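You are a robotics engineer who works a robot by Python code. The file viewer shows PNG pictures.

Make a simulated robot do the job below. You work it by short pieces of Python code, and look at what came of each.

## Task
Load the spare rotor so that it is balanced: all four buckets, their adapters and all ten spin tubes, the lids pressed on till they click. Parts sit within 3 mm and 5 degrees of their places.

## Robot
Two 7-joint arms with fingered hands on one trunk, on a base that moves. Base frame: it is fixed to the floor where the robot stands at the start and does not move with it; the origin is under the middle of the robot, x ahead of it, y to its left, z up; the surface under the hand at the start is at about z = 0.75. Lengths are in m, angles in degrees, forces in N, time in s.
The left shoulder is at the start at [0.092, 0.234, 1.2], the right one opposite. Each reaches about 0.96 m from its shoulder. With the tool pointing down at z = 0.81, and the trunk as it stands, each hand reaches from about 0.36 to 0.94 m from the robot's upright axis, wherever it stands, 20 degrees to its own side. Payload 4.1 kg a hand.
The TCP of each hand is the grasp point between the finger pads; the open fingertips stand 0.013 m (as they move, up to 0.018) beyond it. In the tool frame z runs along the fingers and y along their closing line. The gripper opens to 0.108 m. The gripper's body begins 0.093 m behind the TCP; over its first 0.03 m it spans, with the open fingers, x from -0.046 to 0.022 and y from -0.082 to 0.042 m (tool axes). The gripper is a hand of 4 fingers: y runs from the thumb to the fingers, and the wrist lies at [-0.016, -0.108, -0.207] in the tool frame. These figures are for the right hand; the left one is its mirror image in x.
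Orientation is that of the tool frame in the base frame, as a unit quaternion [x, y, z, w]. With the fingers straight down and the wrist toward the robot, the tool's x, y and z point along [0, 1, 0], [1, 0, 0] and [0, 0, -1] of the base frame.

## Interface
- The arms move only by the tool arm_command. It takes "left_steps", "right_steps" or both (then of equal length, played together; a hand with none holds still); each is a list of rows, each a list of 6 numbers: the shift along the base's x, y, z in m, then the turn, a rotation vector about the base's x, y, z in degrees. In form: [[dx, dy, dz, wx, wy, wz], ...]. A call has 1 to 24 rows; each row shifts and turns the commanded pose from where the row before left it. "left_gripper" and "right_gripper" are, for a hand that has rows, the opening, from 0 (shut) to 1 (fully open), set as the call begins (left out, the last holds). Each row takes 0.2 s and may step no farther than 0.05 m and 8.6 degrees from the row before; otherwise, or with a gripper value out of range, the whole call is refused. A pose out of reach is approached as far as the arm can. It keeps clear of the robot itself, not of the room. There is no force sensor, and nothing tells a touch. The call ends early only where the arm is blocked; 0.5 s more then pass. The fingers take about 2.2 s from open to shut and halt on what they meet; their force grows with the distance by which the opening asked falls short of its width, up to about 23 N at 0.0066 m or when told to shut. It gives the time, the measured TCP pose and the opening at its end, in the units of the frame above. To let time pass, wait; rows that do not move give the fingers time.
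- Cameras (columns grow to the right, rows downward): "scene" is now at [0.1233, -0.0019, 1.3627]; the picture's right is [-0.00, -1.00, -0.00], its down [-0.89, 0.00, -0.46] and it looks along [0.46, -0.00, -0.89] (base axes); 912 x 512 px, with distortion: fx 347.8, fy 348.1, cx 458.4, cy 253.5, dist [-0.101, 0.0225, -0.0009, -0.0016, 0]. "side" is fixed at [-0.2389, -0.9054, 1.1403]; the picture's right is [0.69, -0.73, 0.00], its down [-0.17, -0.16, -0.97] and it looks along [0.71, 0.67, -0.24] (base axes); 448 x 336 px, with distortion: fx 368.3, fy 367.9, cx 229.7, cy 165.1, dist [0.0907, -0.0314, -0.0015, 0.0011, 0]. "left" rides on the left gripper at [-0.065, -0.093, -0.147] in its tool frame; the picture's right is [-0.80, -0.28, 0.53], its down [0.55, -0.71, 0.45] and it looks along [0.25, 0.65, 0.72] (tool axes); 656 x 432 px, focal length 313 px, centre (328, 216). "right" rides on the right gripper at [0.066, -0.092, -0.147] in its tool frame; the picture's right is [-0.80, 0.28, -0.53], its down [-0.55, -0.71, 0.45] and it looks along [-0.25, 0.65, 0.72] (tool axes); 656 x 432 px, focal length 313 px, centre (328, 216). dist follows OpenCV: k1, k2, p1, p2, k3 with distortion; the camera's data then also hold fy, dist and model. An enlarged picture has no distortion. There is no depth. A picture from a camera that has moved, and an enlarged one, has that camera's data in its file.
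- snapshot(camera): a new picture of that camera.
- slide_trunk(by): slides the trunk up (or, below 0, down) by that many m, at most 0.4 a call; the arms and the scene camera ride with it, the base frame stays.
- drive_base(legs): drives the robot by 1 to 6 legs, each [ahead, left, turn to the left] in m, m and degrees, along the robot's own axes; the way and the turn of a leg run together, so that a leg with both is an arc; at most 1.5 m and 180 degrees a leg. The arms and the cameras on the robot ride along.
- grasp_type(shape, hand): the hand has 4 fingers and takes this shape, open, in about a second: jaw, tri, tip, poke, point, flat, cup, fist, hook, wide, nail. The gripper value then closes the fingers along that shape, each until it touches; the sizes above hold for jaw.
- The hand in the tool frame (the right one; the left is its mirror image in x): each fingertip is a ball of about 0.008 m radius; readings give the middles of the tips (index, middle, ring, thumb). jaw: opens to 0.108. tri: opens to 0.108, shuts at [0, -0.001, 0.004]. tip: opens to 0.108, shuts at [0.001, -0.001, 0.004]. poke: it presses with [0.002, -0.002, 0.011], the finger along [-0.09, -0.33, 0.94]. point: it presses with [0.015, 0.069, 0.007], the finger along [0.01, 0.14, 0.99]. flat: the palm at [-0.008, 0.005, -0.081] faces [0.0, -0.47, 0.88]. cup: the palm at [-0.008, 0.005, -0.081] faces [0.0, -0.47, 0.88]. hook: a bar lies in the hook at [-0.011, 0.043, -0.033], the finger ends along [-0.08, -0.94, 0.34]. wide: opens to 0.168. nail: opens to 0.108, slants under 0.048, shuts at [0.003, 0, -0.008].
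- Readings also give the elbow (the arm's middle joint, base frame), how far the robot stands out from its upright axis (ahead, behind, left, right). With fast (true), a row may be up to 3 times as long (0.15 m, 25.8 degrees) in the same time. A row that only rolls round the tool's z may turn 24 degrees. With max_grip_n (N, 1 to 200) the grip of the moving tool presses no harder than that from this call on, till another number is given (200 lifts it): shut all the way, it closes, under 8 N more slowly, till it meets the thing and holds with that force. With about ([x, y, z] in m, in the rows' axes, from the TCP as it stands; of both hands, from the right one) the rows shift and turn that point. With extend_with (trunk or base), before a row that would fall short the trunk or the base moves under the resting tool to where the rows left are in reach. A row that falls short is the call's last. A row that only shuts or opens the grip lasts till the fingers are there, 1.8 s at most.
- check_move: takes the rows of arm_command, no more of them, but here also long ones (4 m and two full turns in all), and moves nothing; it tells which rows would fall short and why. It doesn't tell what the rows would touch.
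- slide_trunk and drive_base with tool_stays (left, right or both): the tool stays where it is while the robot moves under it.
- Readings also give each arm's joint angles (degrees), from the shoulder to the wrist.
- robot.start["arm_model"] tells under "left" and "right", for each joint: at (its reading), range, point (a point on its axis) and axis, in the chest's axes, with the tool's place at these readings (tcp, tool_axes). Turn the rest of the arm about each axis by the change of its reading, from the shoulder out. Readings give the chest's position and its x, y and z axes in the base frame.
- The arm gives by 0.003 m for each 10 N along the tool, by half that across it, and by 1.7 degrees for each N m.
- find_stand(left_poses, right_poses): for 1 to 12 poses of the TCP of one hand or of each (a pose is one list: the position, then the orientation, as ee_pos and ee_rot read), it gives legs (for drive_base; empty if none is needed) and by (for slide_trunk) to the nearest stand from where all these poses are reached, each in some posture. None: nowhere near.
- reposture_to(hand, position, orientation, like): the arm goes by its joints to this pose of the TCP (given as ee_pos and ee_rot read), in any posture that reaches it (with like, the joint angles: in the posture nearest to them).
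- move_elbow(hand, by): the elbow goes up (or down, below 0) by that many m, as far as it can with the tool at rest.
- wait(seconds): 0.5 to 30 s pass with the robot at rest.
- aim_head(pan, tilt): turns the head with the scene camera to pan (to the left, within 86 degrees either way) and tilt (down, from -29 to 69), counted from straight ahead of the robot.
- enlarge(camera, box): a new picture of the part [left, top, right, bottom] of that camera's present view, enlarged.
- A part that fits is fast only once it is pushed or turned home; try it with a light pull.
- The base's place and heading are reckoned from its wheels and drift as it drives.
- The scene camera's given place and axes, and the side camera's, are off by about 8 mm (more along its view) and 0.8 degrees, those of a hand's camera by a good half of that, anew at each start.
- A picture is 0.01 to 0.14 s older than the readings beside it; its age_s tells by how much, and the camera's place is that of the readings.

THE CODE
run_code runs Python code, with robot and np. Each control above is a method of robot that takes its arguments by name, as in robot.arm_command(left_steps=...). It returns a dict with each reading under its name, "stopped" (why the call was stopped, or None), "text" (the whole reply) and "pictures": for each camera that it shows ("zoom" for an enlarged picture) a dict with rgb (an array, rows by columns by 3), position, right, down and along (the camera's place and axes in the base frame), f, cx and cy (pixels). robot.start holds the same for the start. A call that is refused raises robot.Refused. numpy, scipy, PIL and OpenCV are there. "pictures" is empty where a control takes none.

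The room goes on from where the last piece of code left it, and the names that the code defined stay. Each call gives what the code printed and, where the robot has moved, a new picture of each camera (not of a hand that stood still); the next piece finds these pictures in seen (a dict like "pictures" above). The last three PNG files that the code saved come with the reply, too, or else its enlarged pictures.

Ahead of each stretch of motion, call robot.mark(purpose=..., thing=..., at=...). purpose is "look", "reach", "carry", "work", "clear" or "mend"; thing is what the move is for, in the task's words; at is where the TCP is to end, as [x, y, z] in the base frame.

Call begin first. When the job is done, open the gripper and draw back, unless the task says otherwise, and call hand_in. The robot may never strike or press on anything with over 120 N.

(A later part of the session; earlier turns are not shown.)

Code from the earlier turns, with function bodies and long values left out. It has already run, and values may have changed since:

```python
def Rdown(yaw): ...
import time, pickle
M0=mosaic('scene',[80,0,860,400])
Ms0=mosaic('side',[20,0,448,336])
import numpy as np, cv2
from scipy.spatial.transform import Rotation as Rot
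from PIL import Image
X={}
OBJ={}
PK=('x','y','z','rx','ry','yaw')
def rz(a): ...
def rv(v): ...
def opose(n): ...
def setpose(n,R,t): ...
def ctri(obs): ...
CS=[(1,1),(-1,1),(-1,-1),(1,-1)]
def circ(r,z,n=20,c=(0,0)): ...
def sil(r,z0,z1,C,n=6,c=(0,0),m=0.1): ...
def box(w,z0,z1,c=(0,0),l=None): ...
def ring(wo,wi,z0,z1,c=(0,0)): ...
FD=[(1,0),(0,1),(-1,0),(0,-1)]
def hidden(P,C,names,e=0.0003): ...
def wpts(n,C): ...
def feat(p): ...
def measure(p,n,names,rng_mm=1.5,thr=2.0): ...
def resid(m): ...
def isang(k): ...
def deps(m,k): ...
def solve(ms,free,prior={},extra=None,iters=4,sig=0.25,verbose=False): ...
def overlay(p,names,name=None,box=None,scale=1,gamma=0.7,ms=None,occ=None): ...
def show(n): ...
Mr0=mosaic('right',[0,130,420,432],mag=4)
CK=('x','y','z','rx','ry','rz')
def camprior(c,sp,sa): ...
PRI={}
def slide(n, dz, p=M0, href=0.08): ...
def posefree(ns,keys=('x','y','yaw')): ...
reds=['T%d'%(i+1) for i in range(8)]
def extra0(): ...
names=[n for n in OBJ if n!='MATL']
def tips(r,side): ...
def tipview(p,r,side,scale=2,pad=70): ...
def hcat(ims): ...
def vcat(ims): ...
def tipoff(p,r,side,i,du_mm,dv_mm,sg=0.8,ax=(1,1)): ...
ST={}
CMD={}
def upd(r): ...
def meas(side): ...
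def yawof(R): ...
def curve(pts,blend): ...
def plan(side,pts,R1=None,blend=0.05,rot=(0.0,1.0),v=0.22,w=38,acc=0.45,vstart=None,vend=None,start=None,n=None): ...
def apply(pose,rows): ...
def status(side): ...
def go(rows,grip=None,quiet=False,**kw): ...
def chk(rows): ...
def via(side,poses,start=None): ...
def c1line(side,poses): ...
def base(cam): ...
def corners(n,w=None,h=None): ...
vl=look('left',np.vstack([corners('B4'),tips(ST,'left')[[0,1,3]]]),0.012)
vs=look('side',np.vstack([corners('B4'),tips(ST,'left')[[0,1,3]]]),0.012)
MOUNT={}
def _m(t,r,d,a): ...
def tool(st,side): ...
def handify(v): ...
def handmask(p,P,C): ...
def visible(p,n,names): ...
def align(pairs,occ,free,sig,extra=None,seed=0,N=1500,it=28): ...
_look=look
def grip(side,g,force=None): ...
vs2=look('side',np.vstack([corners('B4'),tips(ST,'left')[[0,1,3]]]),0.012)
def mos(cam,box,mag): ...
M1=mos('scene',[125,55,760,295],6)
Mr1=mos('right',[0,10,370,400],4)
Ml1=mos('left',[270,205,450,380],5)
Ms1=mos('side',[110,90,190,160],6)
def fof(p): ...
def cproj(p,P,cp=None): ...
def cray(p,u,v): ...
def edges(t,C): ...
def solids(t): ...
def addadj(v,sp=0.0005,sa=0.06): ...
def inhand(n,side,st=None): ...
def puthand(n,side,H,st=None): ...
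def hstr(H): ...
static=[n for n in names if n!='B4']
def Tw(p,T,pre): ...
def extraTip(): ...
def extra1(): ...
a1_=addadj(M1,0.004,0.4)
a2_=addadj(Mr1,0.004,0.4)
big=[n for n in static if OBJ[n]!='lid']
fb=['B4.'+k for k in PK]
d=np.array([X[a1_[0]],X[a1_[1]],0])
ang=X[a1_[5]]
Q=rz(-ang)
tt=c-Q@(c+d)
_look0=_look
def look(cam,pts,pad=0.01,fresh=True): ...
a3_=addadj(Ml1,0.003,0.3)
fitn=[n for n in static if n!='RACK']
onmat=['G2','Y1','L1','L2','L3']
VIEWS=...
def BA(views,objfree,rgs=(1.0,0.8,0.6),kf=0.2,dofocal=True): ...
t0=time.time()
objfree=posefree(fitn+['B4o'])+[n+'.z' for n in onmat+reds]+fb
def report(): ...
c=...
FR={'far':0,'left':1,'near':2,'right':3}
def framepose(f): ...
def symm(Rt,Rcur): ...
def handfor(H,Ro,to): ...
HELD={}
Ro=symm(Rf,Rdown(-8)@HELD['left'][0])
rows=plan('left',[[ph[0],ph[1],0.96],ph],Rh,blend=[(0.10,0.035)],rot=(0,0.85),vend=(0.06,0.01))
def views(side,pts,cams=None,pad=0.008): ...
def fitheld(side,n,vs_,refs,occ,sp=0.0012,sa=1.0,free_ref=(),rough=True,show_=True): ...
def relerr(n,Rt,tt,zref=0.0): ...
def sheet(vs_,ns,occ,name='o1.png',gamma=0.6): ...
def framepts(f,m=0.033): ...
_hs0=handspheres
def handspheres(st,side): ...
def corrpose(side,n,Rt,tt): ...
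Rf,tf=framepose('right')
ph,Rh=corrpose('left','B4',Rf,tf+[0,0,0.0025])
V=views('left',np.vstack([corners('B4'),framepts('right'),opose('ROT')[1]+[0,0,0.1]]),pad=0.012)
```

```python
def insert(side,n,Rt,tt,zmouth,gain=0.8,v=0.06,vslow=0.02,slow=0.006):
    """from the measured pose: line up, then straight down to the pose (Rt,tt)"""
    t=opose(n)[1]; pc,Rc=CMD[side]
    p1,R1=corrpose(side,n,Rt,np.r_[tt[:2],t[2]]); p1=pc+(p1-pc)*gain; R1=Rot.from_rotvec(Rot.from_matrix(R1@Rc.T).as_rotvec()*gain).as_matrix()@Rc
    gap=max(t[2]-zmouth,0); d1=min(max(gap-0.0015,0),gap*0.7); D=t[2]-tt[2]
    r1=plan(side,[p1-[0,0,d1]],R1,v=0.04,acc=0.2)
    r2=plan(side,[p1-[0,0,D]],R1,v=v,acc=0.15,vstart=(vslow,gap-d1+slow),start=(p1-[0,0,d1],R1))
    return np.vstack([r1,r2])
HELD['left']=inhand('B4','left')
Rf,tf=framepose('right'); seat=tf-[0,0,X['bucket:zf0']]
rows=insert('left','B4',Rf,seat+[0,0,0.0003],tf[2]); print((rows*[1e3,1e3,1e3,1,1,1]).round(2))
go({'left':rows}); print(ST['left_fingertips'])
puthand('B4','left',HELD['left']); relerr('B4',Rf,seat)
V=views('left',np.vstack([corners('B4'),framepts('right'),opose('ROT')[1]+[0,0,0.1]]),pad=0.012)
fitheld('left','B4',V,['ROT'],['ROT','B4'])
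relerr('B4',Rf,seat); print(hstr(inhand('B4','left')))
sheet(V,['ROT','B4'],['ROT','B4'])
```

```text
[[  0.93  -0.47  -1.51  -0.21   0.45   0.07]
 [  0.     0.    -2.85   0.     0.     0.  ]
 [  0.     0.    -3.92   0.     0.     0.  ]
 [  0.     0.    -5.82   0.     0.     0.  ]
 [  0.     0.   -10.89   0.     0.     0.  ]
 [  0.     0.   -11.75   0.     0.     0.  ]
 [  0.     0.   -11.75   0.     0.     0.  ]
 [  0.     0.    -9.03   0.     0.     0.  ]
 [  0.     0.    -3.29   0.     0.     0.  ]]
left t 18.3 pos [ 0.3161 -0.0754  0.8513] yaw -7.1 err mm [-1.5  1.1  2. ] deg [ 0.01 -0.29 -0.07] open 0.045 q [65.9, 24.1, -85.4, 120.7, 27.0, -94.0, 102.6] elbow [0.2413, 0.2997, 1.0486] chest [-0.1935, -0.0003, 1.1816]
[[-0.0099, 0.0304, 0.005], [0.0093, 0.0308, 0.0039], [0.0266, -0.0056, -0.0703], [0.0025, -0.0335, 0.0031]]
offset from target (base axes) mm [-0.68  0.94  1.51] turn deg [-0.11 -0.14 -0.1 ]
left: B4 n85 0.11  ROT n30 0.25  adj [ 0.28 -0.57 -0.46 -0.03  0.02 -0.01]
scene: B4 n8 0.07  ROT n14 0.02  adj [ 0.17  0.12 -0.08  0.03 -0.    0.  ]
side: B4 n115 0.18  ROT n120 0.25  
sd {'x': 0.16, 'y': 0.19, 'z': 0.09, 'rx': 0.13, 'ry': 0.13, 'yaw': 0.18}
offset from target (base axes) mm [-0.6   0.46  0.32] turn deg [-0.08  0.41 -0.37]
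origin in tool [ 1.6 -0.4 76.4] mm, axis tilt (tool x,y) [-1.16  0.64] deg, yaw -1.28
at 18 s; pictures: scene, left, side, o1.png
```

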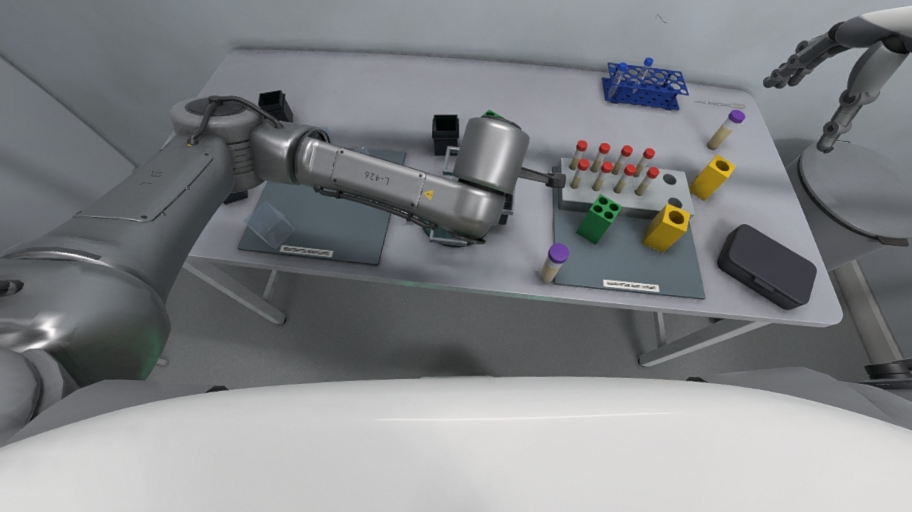

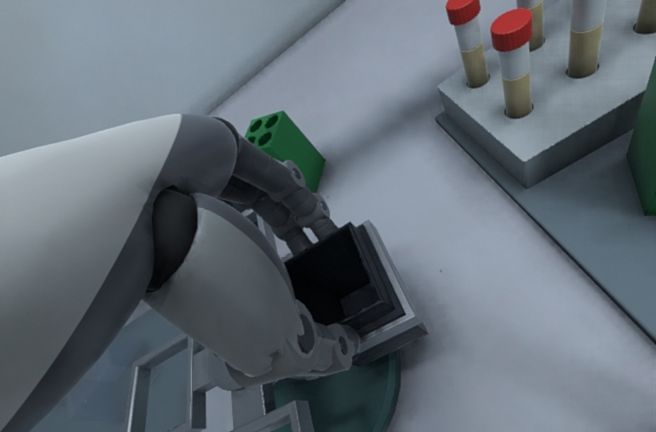

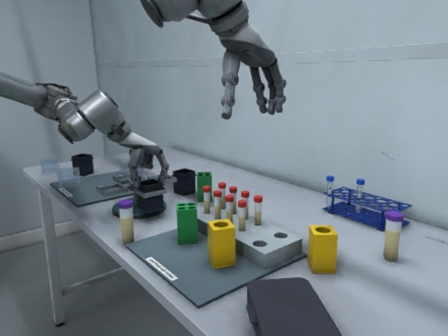

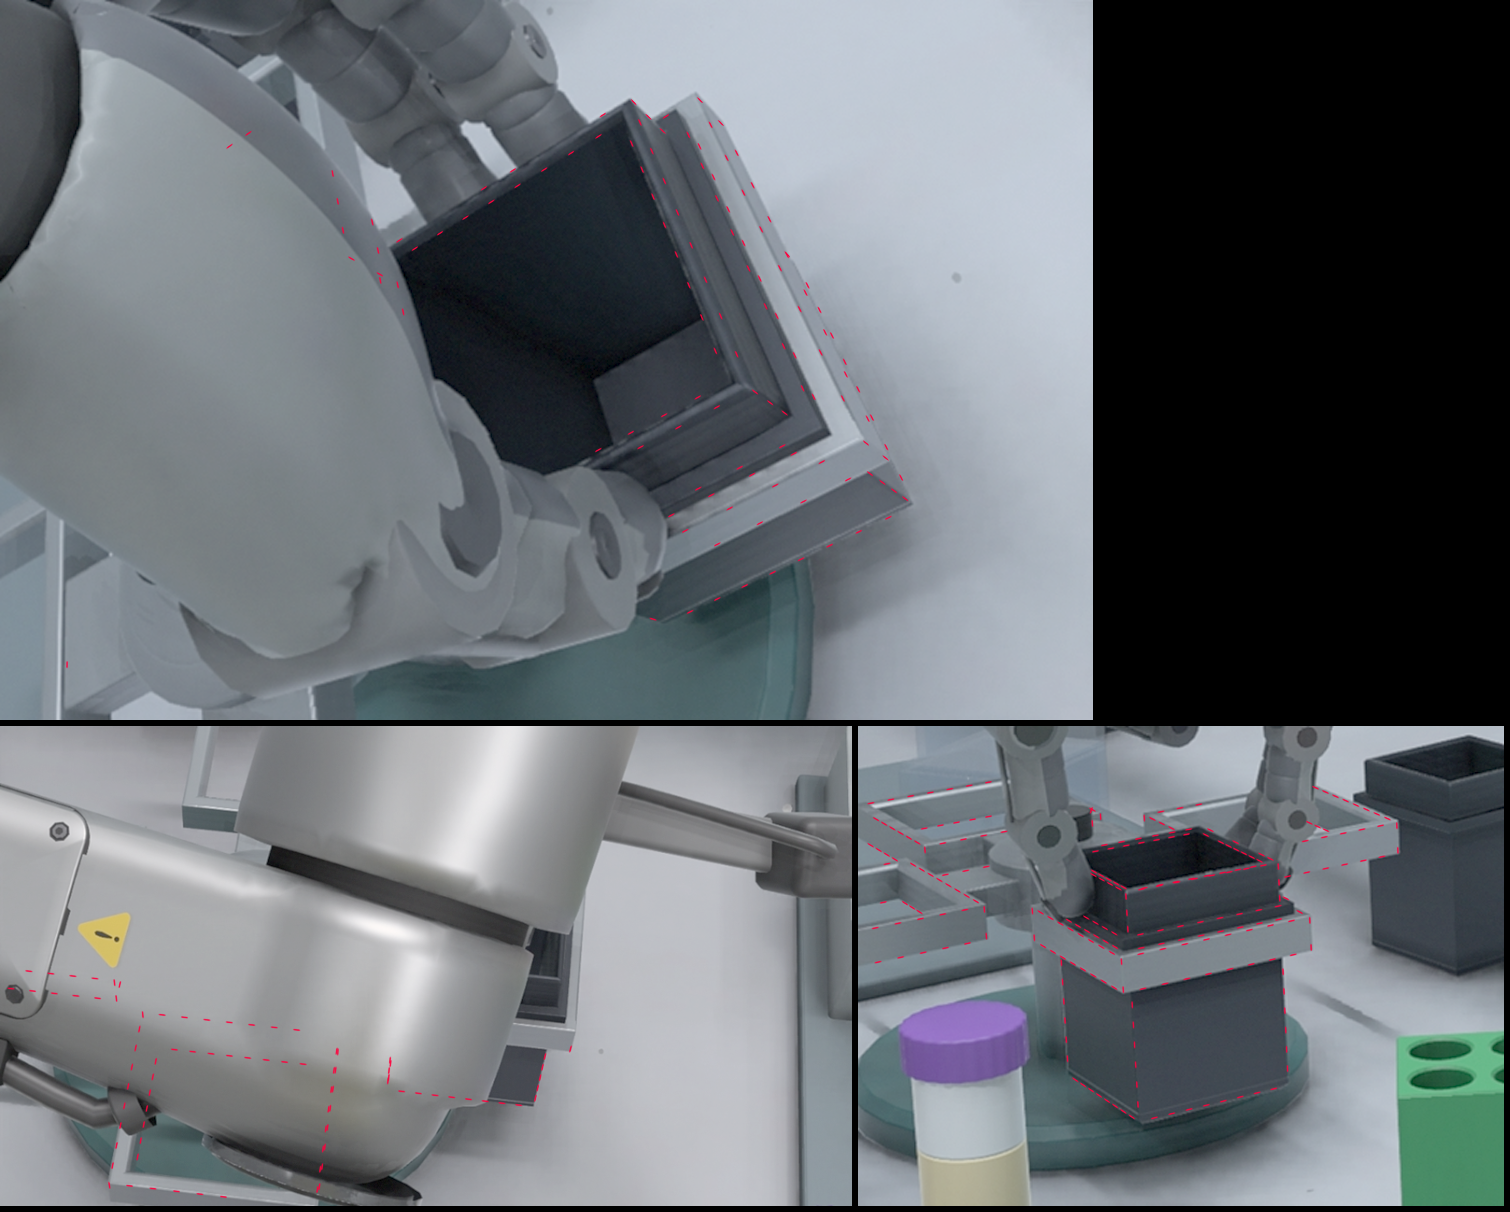

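```python
def mark(p,t,a): robot.mark(purpose=p,thing=t,at=[round(float(v),4) for v in a])
def graspat(n,yaw,h,xoff=0.0,yoff=0.0):
    Rg=Rdown(yaw); return opose(n)[1]+[0,0,h]-Rg[:,0]*xoff-Rg[:,1]*yoff,Rg
def run(side,rows,g=None,**kw):
    t=chk({side:rows}).split('\n')[0]
    if 'every row' not in t: raise RuntimeError(t)
    return go({side:rows},None if g is None else {side:g},**kw)
mark('clear','bucket in the right frame',CMD['left'][0]+[0,0,0.05])
grip('left',0.07/0.108)
tg,Rg=graspat('B3',11.8,0.0757,0.001)
mark('reach','second bucket',tg)
p0=CMD['left'][0]
rows=plan('left',[[p0[0],p0[1],0.915],[tg[0],tg[1],0.905],tg],Rg,blend=[(0.04,0.08),(0.08,0.045)],rot=('m',0.04,0.05),vend=(0.07,0.015),vstart=(0.1,0.01))
run('left',rows)
V=views('left',np.vstack([corners('B3'),tips(ST,'left')[[0,1,3]]]),['left','side'],pad=0.008)
a=addadj(V[0],0.001,0.1); align([(V[0],'B3')],['B3'],a[:3],[0.0015]*3); print([round(X[k]*1e3,2) for k in a[:3]])
W=[look(c,corners('ROT'),0.0) for c in('scene','side')]
sheet(V+W[:1],['B3','ROT','B4'],['B3','ROT','B4'])
print(hstr(inhand('B3','left')))
```

```text
t 19.9 open 0.0718 [[-0.0084, 0.0429, 0.0036], [0.0094, 0.0428, 0.0041], [0.027, -0.0066, -0.0612], [0.0047, -0.0425, 0.0031]] [ 0.315  -0.0751  0.8489]
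left t 24.9 pos [0.612  0.4426 0.8264] yaw 11.7 err mm [-1.7  0.4  1.1] deg [ 0.12 -0.39 -0.1 ] open 0.0721 q [60.3, 55.6, -73.4, 68.6, 54.3, -44.1, 53.3] elbow [0.1676, 0.4874, 1.1132] chest [-0.1938, 0.0006, 1.1806]
[np.float64(1.07), np.float64(0.92), np.float64(-0.06)]
origin in tool [ 0.2  1.  76.8] mm, axis tilt (tool x,y) [0.04 0.41] deg, yaw 0.08
at 25 s; pictures: scene, left, side, o1.png
```

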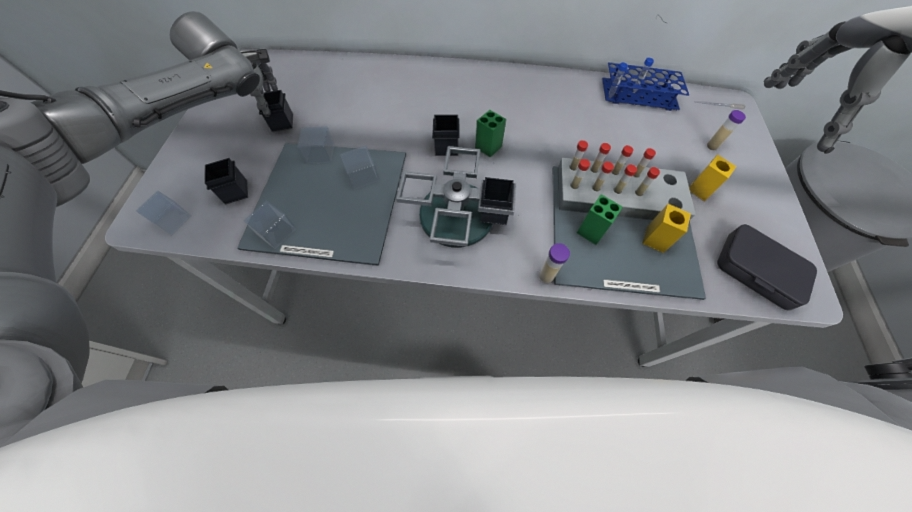

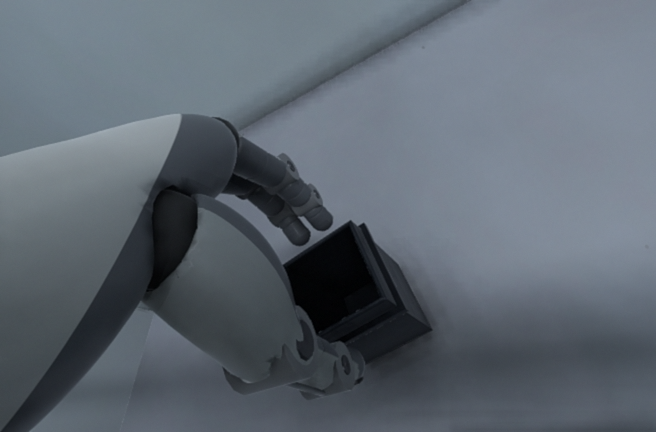

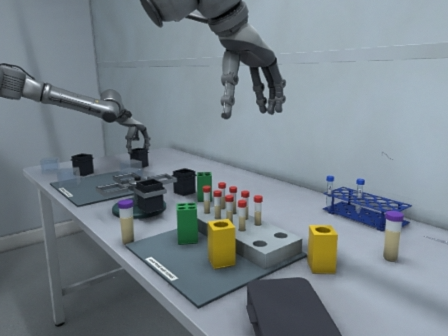

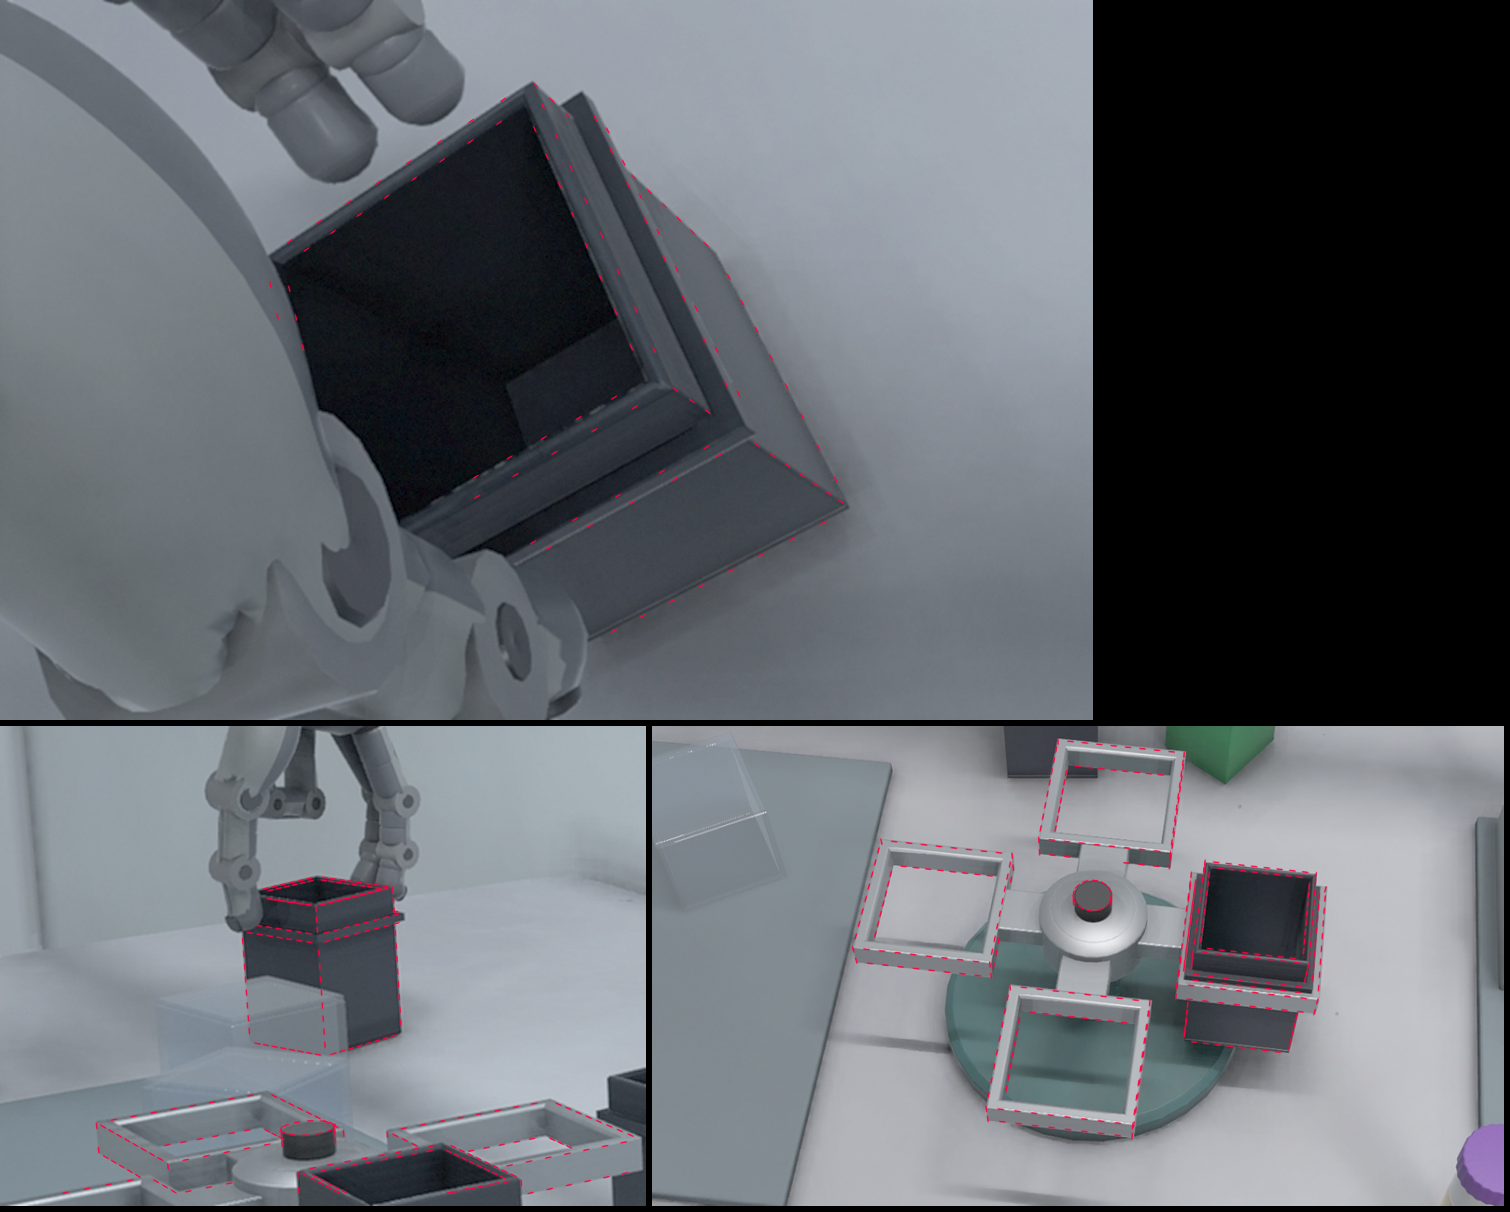

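```python
def fitrest(ns,vs_,occ,keys=PK,sp=0.001,sa=1.0,fixed=(),quiet=False):
    """refit resting things (and the views' small offsets)"""
    fo=[n+'.'+k for n in ns for k in (keys if n!='ROT' else ('yaw',)) if not(k=='yaw' and OBJ[n] in('red','purple'))]; adj=[]
    for v in vs_:
        if v['cam']!='side':
            a=addadj(v,0.0008,0.1); adj+=a; align([(v,r) for r in list(ns)+list(fixed)],occ,a[:3],[0.0012]*3,N=600,it=18)
    pr=dict(PRI)
    for k in fo: pr[k]=(X[k],sa if isang(k) else sp)
    for rg in (1.2,0.8,0.5):
        ms=[]
        for v in vs_:
            for o in list(ns)+list(fixed):
                m=measure(v,o,occ,rg*(0.7 if v['cam'] in MOUNT else 1))
                if m: m['k']=0.3; ms.append(m)
        sd=solve(ms,fo+adj,pr,iters=2,sig=rg*0.35,verbose=(rg==0.5 and not quiet))
    if not quiet:
        for n in ns: print(show(n))
    return ms
fitrest(['ROT','B4'],W,['ROT','B4']); relerr('B4',Rf,seat)
def pickup(side,n,force,cams=None,occ=None):
    """close, then measure the part in the hand"""
    grip(side,0,force)
    V=views(side,np.vstack([corners(n),tips(ST,side)[[0,1,3]]]),cams or [side,'side'],pad=0.006)
    for v in V:
        if v['cam']=='scene': v['w']=0.7
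    fitheld(side,n,V,[],occ or [n],rough=False) if False else None
    keys=[k for k in PK if not(k=='yaw' and OBJ[n] in('red','purple'))]; fo=[n+'.'+k for k in keys]; pr={k:(X[k],1.5 if isang(k) else 0.002) for k in fo}
    pr[n+'.z']=(X[n+'.z'],0.001)
    align([(V[0],n)],occ or [n],fo,[1.0 if isang(k) else (0.0006 if k[-1]=='z' else 0.0015) for k in fo])
    for rg in (0.6,0.4):
        ms=[m for m in [measure(V[0],n,occ or [n],rg)] if m]
        for m in ms: m['k']=0.3
        solve(ms,fo,pr,iters=2,sig=rg*0.4,verbose=(rg==0.4))
    HELD[side]=inhand(n,side); print(hstr(HELD[side])); return V
V=pickup('left','B3',15)
Rf,tf=framepose('left'); seat=tf-[0,0,X['bucket:zf0']]
mark('carry','second bucket to the left frame',seat+[0,0,0.076])
Ro=symm(Rf,Rdown(-8)@HELD['left'][0]); ph,Rh=handfor(HELD['left'],Ro,tf+[0,0,0.006]); p0=CMD['left'][0]
rows=plan('left',[[p0[0],p0[1],0.945],[ph[0],ph[1],0.955],ph],Rh,blend=[(0.07,0.08),(0.08,0.03)],rot=('m',0.03,0.04),vend=(0.05,0.01),vstart=(0.1,0.01))
run('left',rows); print(ST['left_fingertips'])
puthand('B3','left',HELD['left']); relerr('B3',Rf,tf)
occ=['ROT','B4','B3']
V=views('left',np.vstack([corners('B3'),framepts('left'),opose('ROT')[1]+[0,0,0.1]]),pad=0.012)
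fitheld('left','B3',V,['ROT','B4'],occ)
relerr('B3',Rf,tf); print(hstr(inhand('B3','left')))
sheet(V,occ,occ)
```

```text
n 720 median |r| mm 0.18 inl 0.75
ROT x=0.3273 y=0.0004 z=0.7496 rx=0.00 ry=0.00 yaw=-7.99
B4 x=0.3160 y=-0.0753 z=0.7749 rx=-0.05 ry=0.34 yaw=-8.04
offset from target (base axes) mm [-0.62  0.67  0.32] turn deg [-0.05  0.34 -0.05]
t 26.8 open 0.0482 [[-0.0092, 0.0305, 0.0041], [0.0099, 0.03, 0.0047], [0.027, -0.0058, -0.0666], [0.003, -0.0346, 0.0036]] [0.6121 0.4425 0.8259]
n 94 median |r| mm 0.05 inl 0.98
origin in tool [-0.2 -1.3 76.1] mm, axis tilt (tool x,y) [0.   0.12] deg, yaw 0.04
left t 31.2 pos [0.3394 0.0765 0.9153] yaw -8.0 err mm [ 0.3 -0.3  0.6] deg [-0.07  0.05  0.  ] open 0.0469 q [65.7, 49.5, -78.4, 136.1, 34.0, -87.7, 93.3] elbow [0.2004, 0.4499, 1.1168] chest [-0.1941, -0.0006, 1.1803]
[[-0.01, 0.0296, 0.004], [0.009, 0.0303, 0.0037], [0.0268, -0.0048, -0.0709], [0.003, -0.0346, 0.0036]]
offset from target (base axes) mm [ 0.2  -0.39  6.55] turn deg [-0.07  0.05  0.  ]
left: B3 n94 0.08  ROT n97 0.11  adj [-1.3  -0.11 -0.14  0.    0.06 -0.06]
scene: B3 n107 0.11  ROT n161 0.21  B4 n63 0.06  adj [ 0.46  0.11 -0.61 -0.    0.03  0.02]
side: B3 n126 0.18  ROT n124 0.26  B4 n98 0.26  
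sd {'x': 0.09, 'y': 0.1, 'z': 0.07, 'rx': 0.09, 'ry': 0.09, 'yaw': 0.11}
offset from target (base axes) mm [-1.7  -1.64  6.04] turn deg [-0.77  0.25 -0.46]
origin in tool [-1.7 -3.  76.6] mm, axis tilt (tool x,y) [0.72 0.23] deg, yaw -0.42
at 31 s; pictures: scene, left, side, o1.png
```

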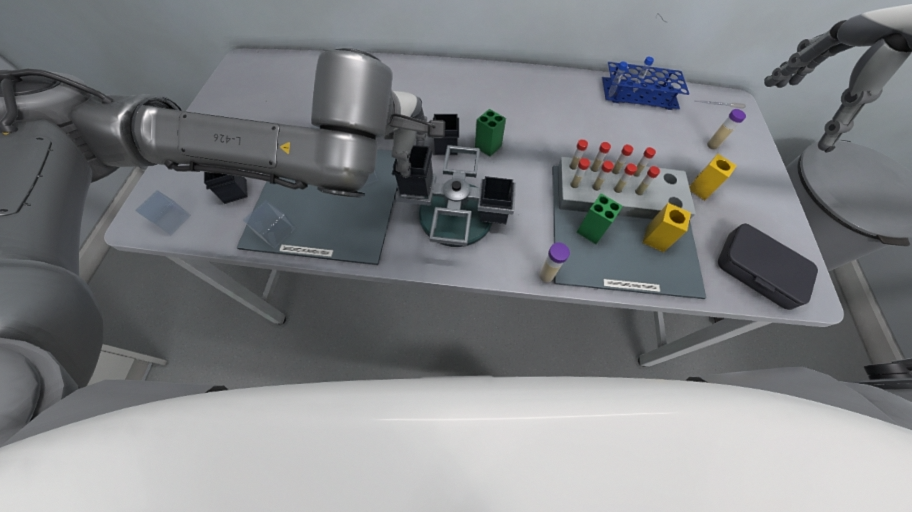

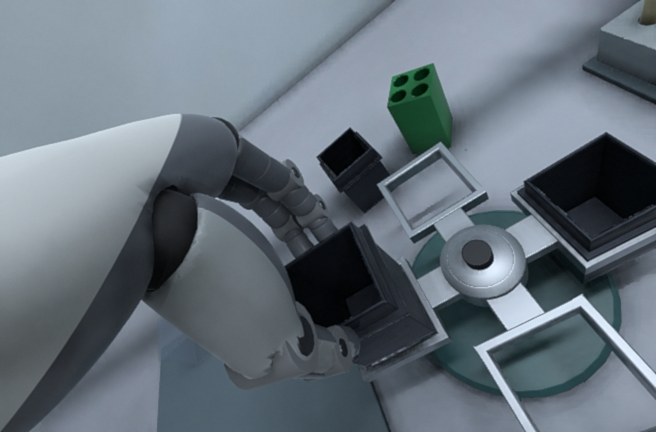

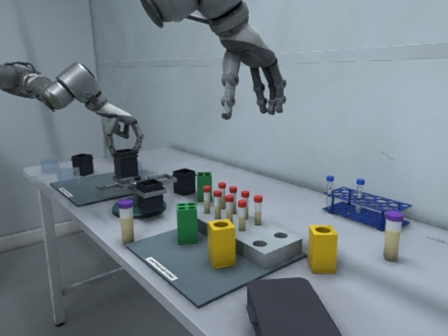

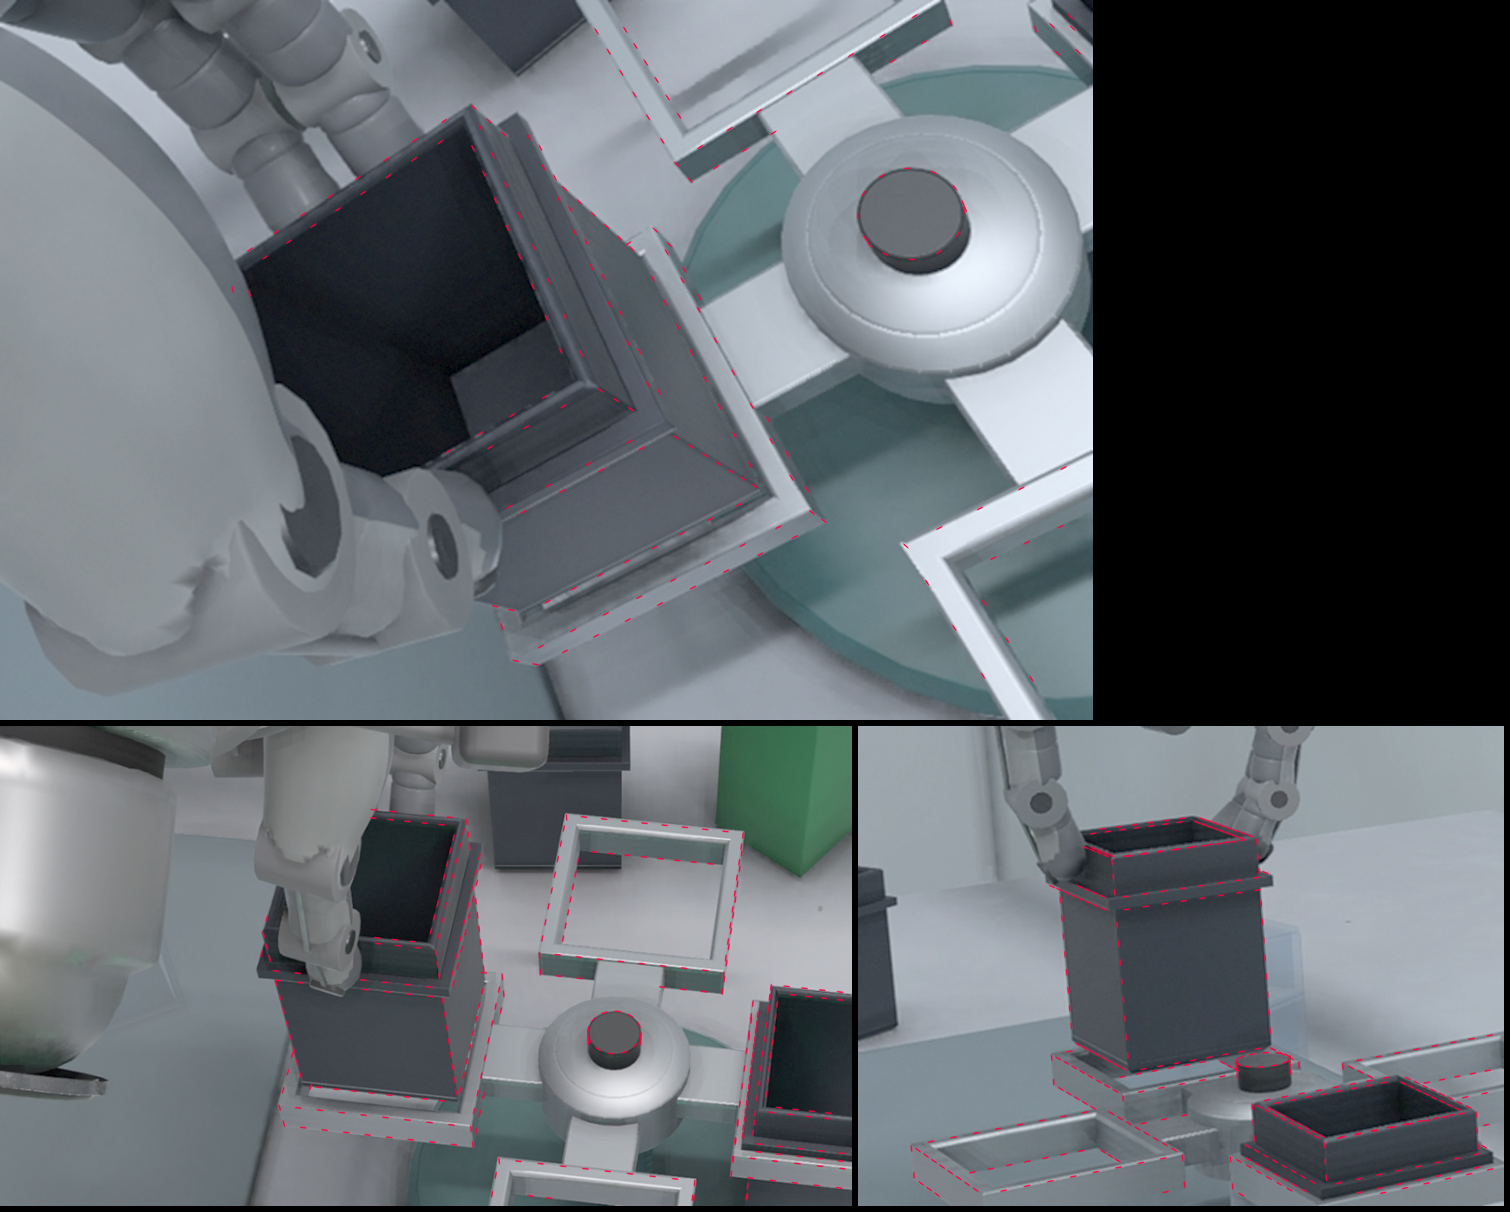

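```python
def tomouth(side,n,Rt,tm,gap=0.002):
    HELD[side]=inhand(n,side); ph,Rh=corrpose(side,n,Rt,tm+[0,0,gap])
    R0,t0=opose(n); setpose(n,(symm(Rt,R0) if OBJ[n] not in('red','purple') else Rt),tm+[0,0,gap])
    go({side:plan(side,[ph],Rh,v=0.04,acc=0.15)})
tomouth('left','B3',Rf,tf,0.0025)
V=views('left',np.vstack([corners('B3'),framepts('left'),opose('ROT')[1]+[0,0,0.1]]),pad=0.012)
V[2]=look('side',np.vstack([corners('ROT'),corners('B3')]),0.0)
fitheld('left','B3',V,['ROT','B4'],occ,free_ref=['ROT.x','ROT.y','ROT.yaw','ROT.rx','ROT.ry','ROT.z','B4.x','B4.y','B4.z','B4.yaw'],sp=0.0008,sa=0.5)
print(show('ROT')); Rf,tf=framepose('left')
relerr('B3',Rf,tf); print(hstr(inhand('B3','left')))
overlay(V[2],occ,'o1.png',scale=3)
```

```text
left t 32.3 pos [0.3395 0.0783 0.9118] yaw -7.4 err mm [-1.   0.9  0.6] deg [ 0.19 -0.02  0.19] open 0.047 q [65.5, 48.8, -79.3, 135.6, 32.9, -88.7, 93.5] elbow [0.2017, 0.4448, 1.1143] chest [-0.1946, -0.0019, 1.182]
left: B3 n96 0.10  ROT n92 0.13  adj [-0.36 -0.15 -0.33 -0.01 -0.02 -0.07]
scene: B3 n101 0.11  ROT n164 0.19  B4 n66 0.11  adj [ 0.07  0.16 -0.15 -0.02 -0.    0.02]
side: B3 n118 0.24  ROT n172 0.21  B4 n135 0.30  
sd {'x': 0.23, 'y': 0.38, 'z': 0.13, 'rx': 0.09, 'ry': 0.1, 'yaw': 0.11}
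ROT x=0.3273 y=0.0002 z=0.7497 rx=0.12 ry=-0.09 yaw=-7.98
offset from target (base axes) mm [0.16 1.67 2.31] turn deg [ 0.12 -0.12  0.13]
origin in tool [-1.7 -1.8 76.5] mm, axis tilt (tool x,y) [0.73 0.09] deg, yaw -0.47
at 32 s; pictures: scene, left, side, o1.png
```

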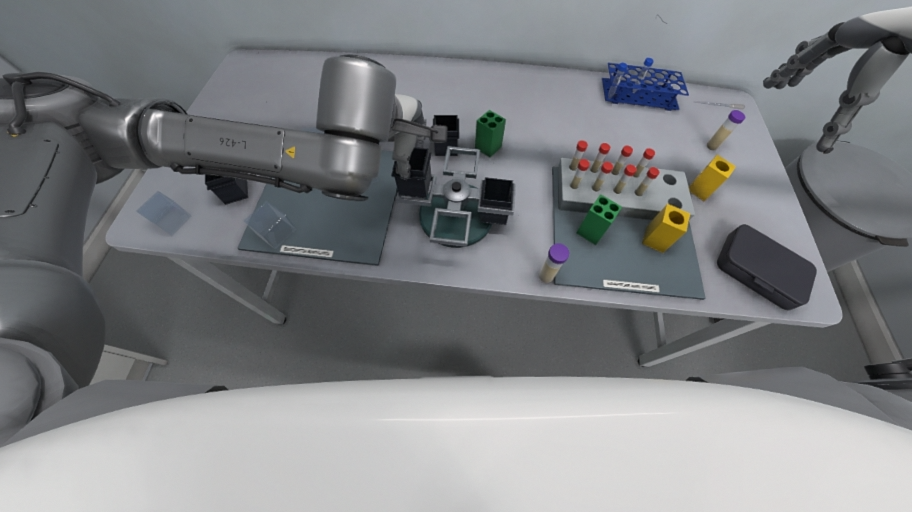

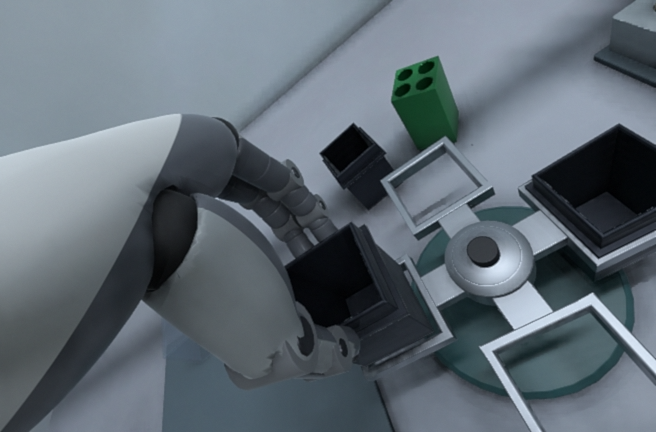

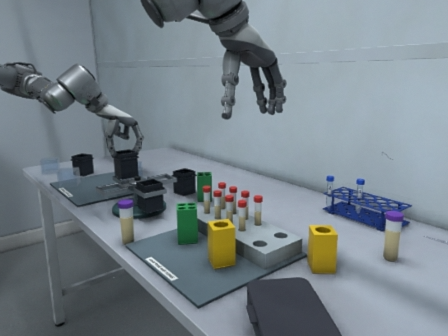

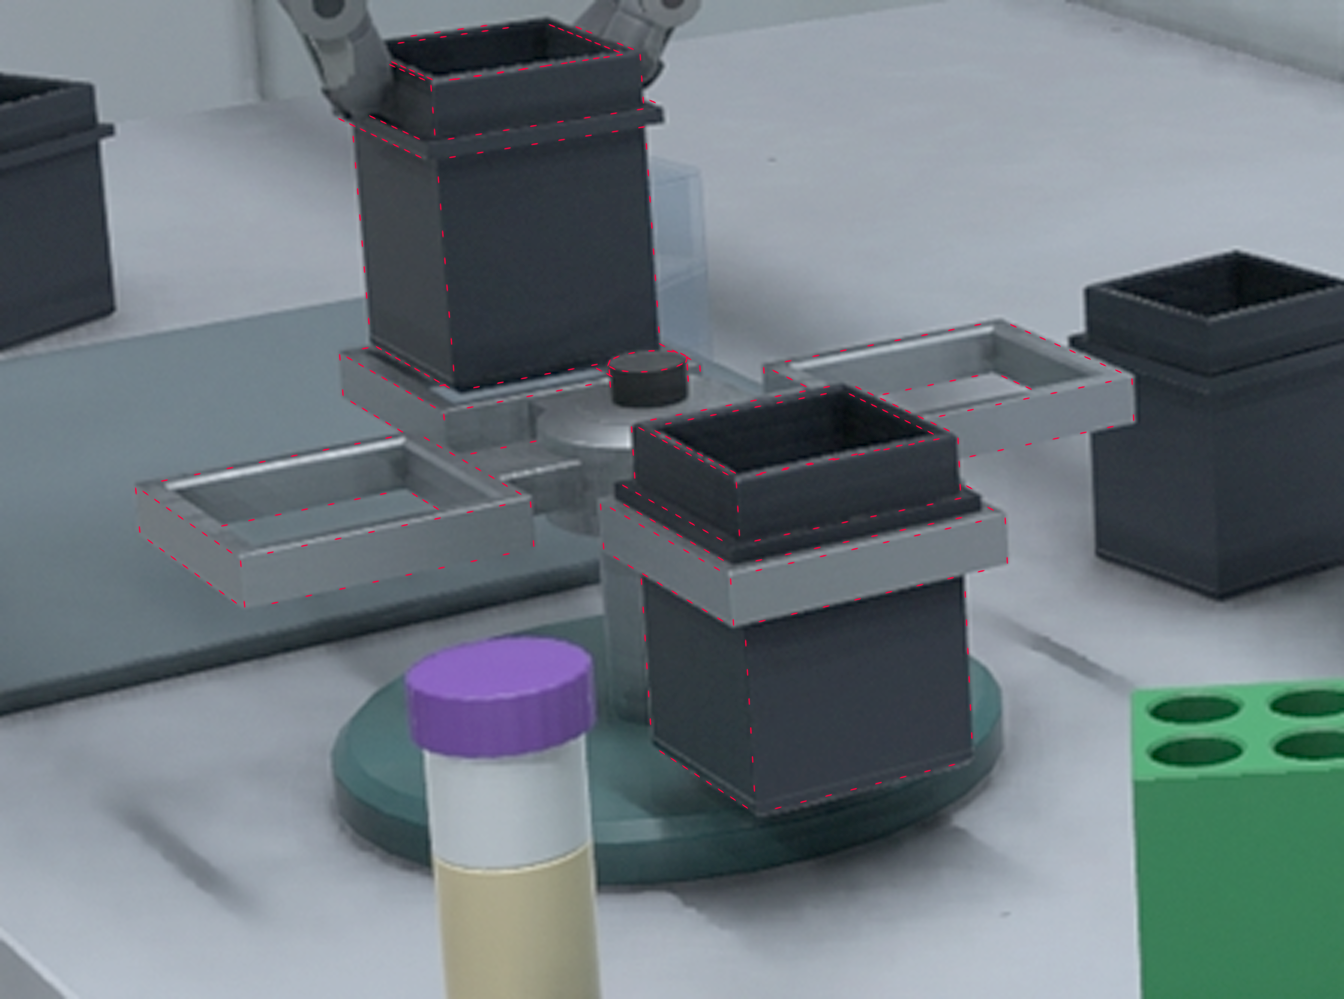

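```python
for k,v in (('rx',0.),('ry',0.),('z',0.)): X['ROT.'+k]=v
Rf,tf=framepose('left')
LOG=[]
def nudge(side,n,d,dr=(0,0,0),rows=1):
    HELD[side]=inhand(n,side); R0,t0=opose(n); q0=np.array(ST[side+'_joint angles']); pm=meas(side)[0]
    D=rv(dr); dd=np.array(d)+D@(pm-t0)-(pm-t0)
    go({side:np.tile(np.r_[dd,dr]/rows,(rows,1))}); setpose(n,D@R0,t0+d); print('dq',np.array(ST[side+'_joint angles'])-q0)
nudge('left','B3',[-0.0001,-0.0012,-0.0008])
V=views('left',np.vstack([corners('B3'),framepts('left'),opose('ROT')[1]+[0,0,0.1]]),pad=0.012)
fitheld('left','B3',V,['ROT','B4'],occ,sp=0.0008,sa=0.5)
relerr('B3',Rf,tf); print(hstr(inhand('B3','left')))
```

```text
left t 33.0 pos [0.3384 0.0767 0.9108] yaw -7.5 err mm [-2.   0.5  0.4] deg [-0.06 -0.08  0.12] open 0.047 q [65.4, 48.6, -79.3, 135.5, 32.8, -88.7, 93.6] elbow [0.2051, 0.4437, 1.1145] chest [-0.1946, -0.0019, 1.182]
dq [-0.1 -0.2  0.  -0.1 -0.1  0.   0.1]
left: B3 n98 0.09  ROT n89 0.11  adj [ 0.67 -0.1  -0.44  0.01 -0.02 -0.03]
scene: B3 n102 0.09  ROT n164 0.19  B4 n66 0.16  adj [ 0.14  0.06  0.05 -0.05  0.01  0.07]
side: B3 n121 0.20  ROT n125 0.19  B4 n98 0.23  
sd {'x': 0.1, 'y': 0.09, 'z': 0.07, 'rx': 0.08, 'ry': 0.09, 'yaw': 0.11}
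offset from target (base axes) mm [-0.07 -0.26  1.49] turn deg [ 0.08 -0.19  0.22]
origin in tool [-1.4 -0.9 76.7] mm, axis tilt (tool x,y) [0.65 0.18] deg, yaw -0.30
at 33 s; pictures: scene, side, 291_zoom.png, 293_zoom.png, 295_zoom.png
```

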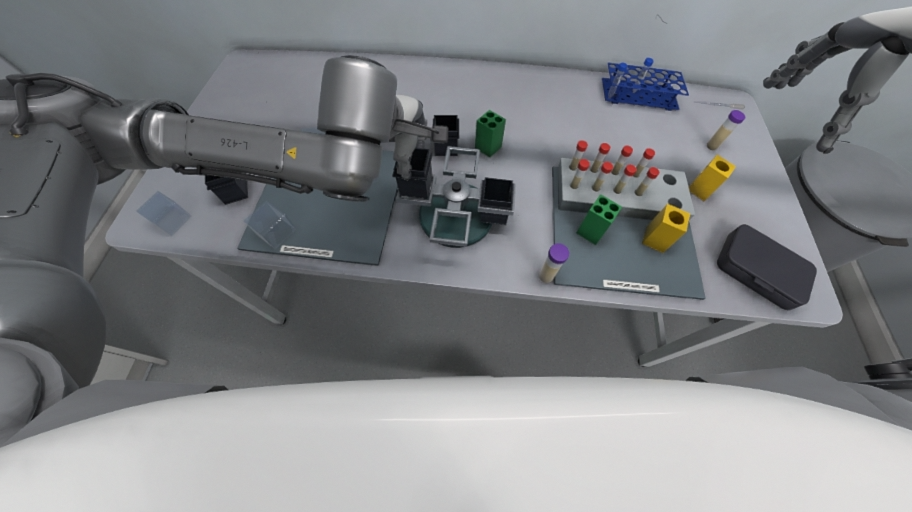

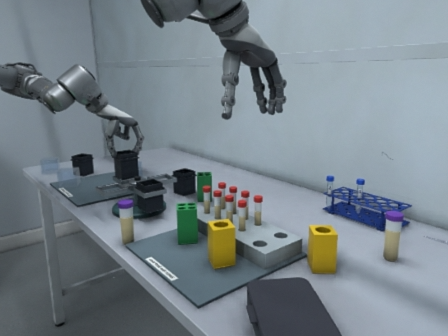

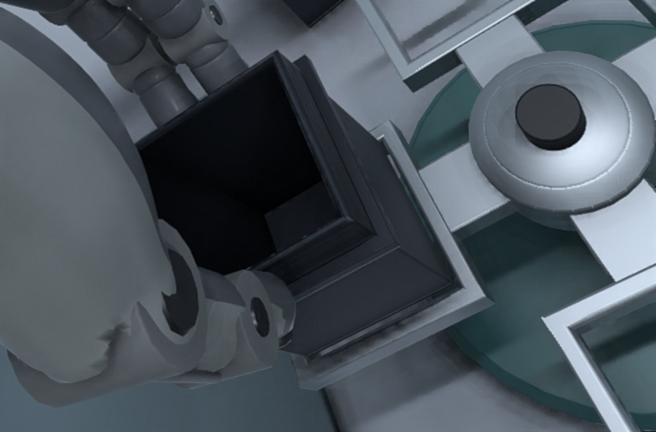

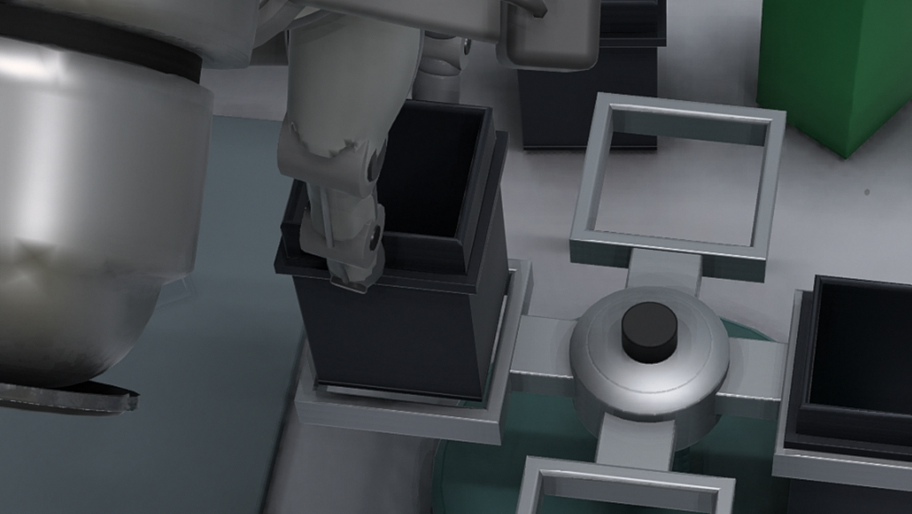

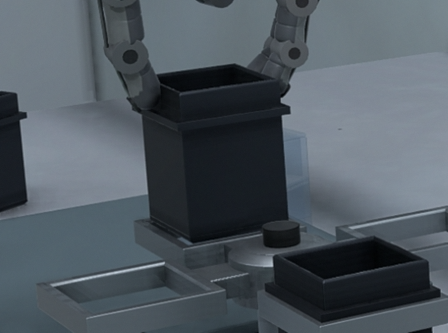

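```python
def down(side,n,D,gap,v=0.06,vslow=0.02,slow=0.006,lat=(0,0),**kw):
    HELD[side]=inhand(n,side); R0,t0=opose(n); pc,Rc=CMD[side]
    pts=[pc+[lat[0],lat[1],-D]] if not np.any(lat) else [pc+[lat[0],lat[1],-max(gap*0.8,0.0005)],pc+[lat[0],lat[1],-D]]
    go({side:plan(side,pts,Rc,blend=0.001,v=v,acc=0.15,vstart=(vslow,gap+slow))},**kw); setpose(n,R0,t0+[lat[0],lat[1],-D]); print(ST[side+'_fingertips'])
seat=tf-[0,0,X['bucket:zf0']]
down('left','B3',opose('B3')[1][2]-seat[2]-0.0003,0.0015)
V=views('left',np.vstack([corners('B3'),framepts('left'),opose('ROT')[1]+[0,0,0.1]]),pad=0.012)
fitheld('left','B3',V,['ROT','B4'],occ,sp=0.0008,sa=0.5)
relerr('B3',Rf,seat); print(hstr(inhand('B3','left')))
sheet(V,occ,occ)
```

```text
left t 35.1 pos [0.3391 0.0783 0.8523] yaw -7.4 err mm [-1.3  2.1  1.2] deg [ 0.03 -0.01  0.19] open 0.0467 q [59.4, 46.4, -83.0, 130.7, 24.3, -85.1, 93.0] elbow [0.1931, 0.4434, 1.0737] chest [-0.195, -0.0019, 1.182]
[[-0.01, 0.0296, 0.004], [0.009, 0.0303, 0.0037], [0.0268, -0.0048, -0.0709], [0.003, -0.0346, 0.0036]]
left: B3 n79 0.07  ROT n62 0.08  adj [ 0.63 -0.88 -0.95 -0.01  0.02 -0.1 ]
scene: B3 n84 0.08  ROT n165 0.18  B4 n79 0.13  adj [ 0.23 -0.08  0.39  0.01  0.02  0.03]
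side: B3 n96 0.20  ROT n147 0.22  B4 n119 0.24  
sd {'x': 0.13, 'y': 0.14, 'z': 0.08, 'rx': 0.11, 'ry': 0.11, 'yaw': 0.14}
offset from target (base axes) mm [0.27 0.66 0.15] turn deg [ 0.14  0.42 -0.01]
origin in tool [-2.3 -1.1 77.6] mm, axis tilt (tool x,y) [0.75 0.71] deg, yaw -0.62
at 35 s; pictures: scene, left, side, o1.png
```

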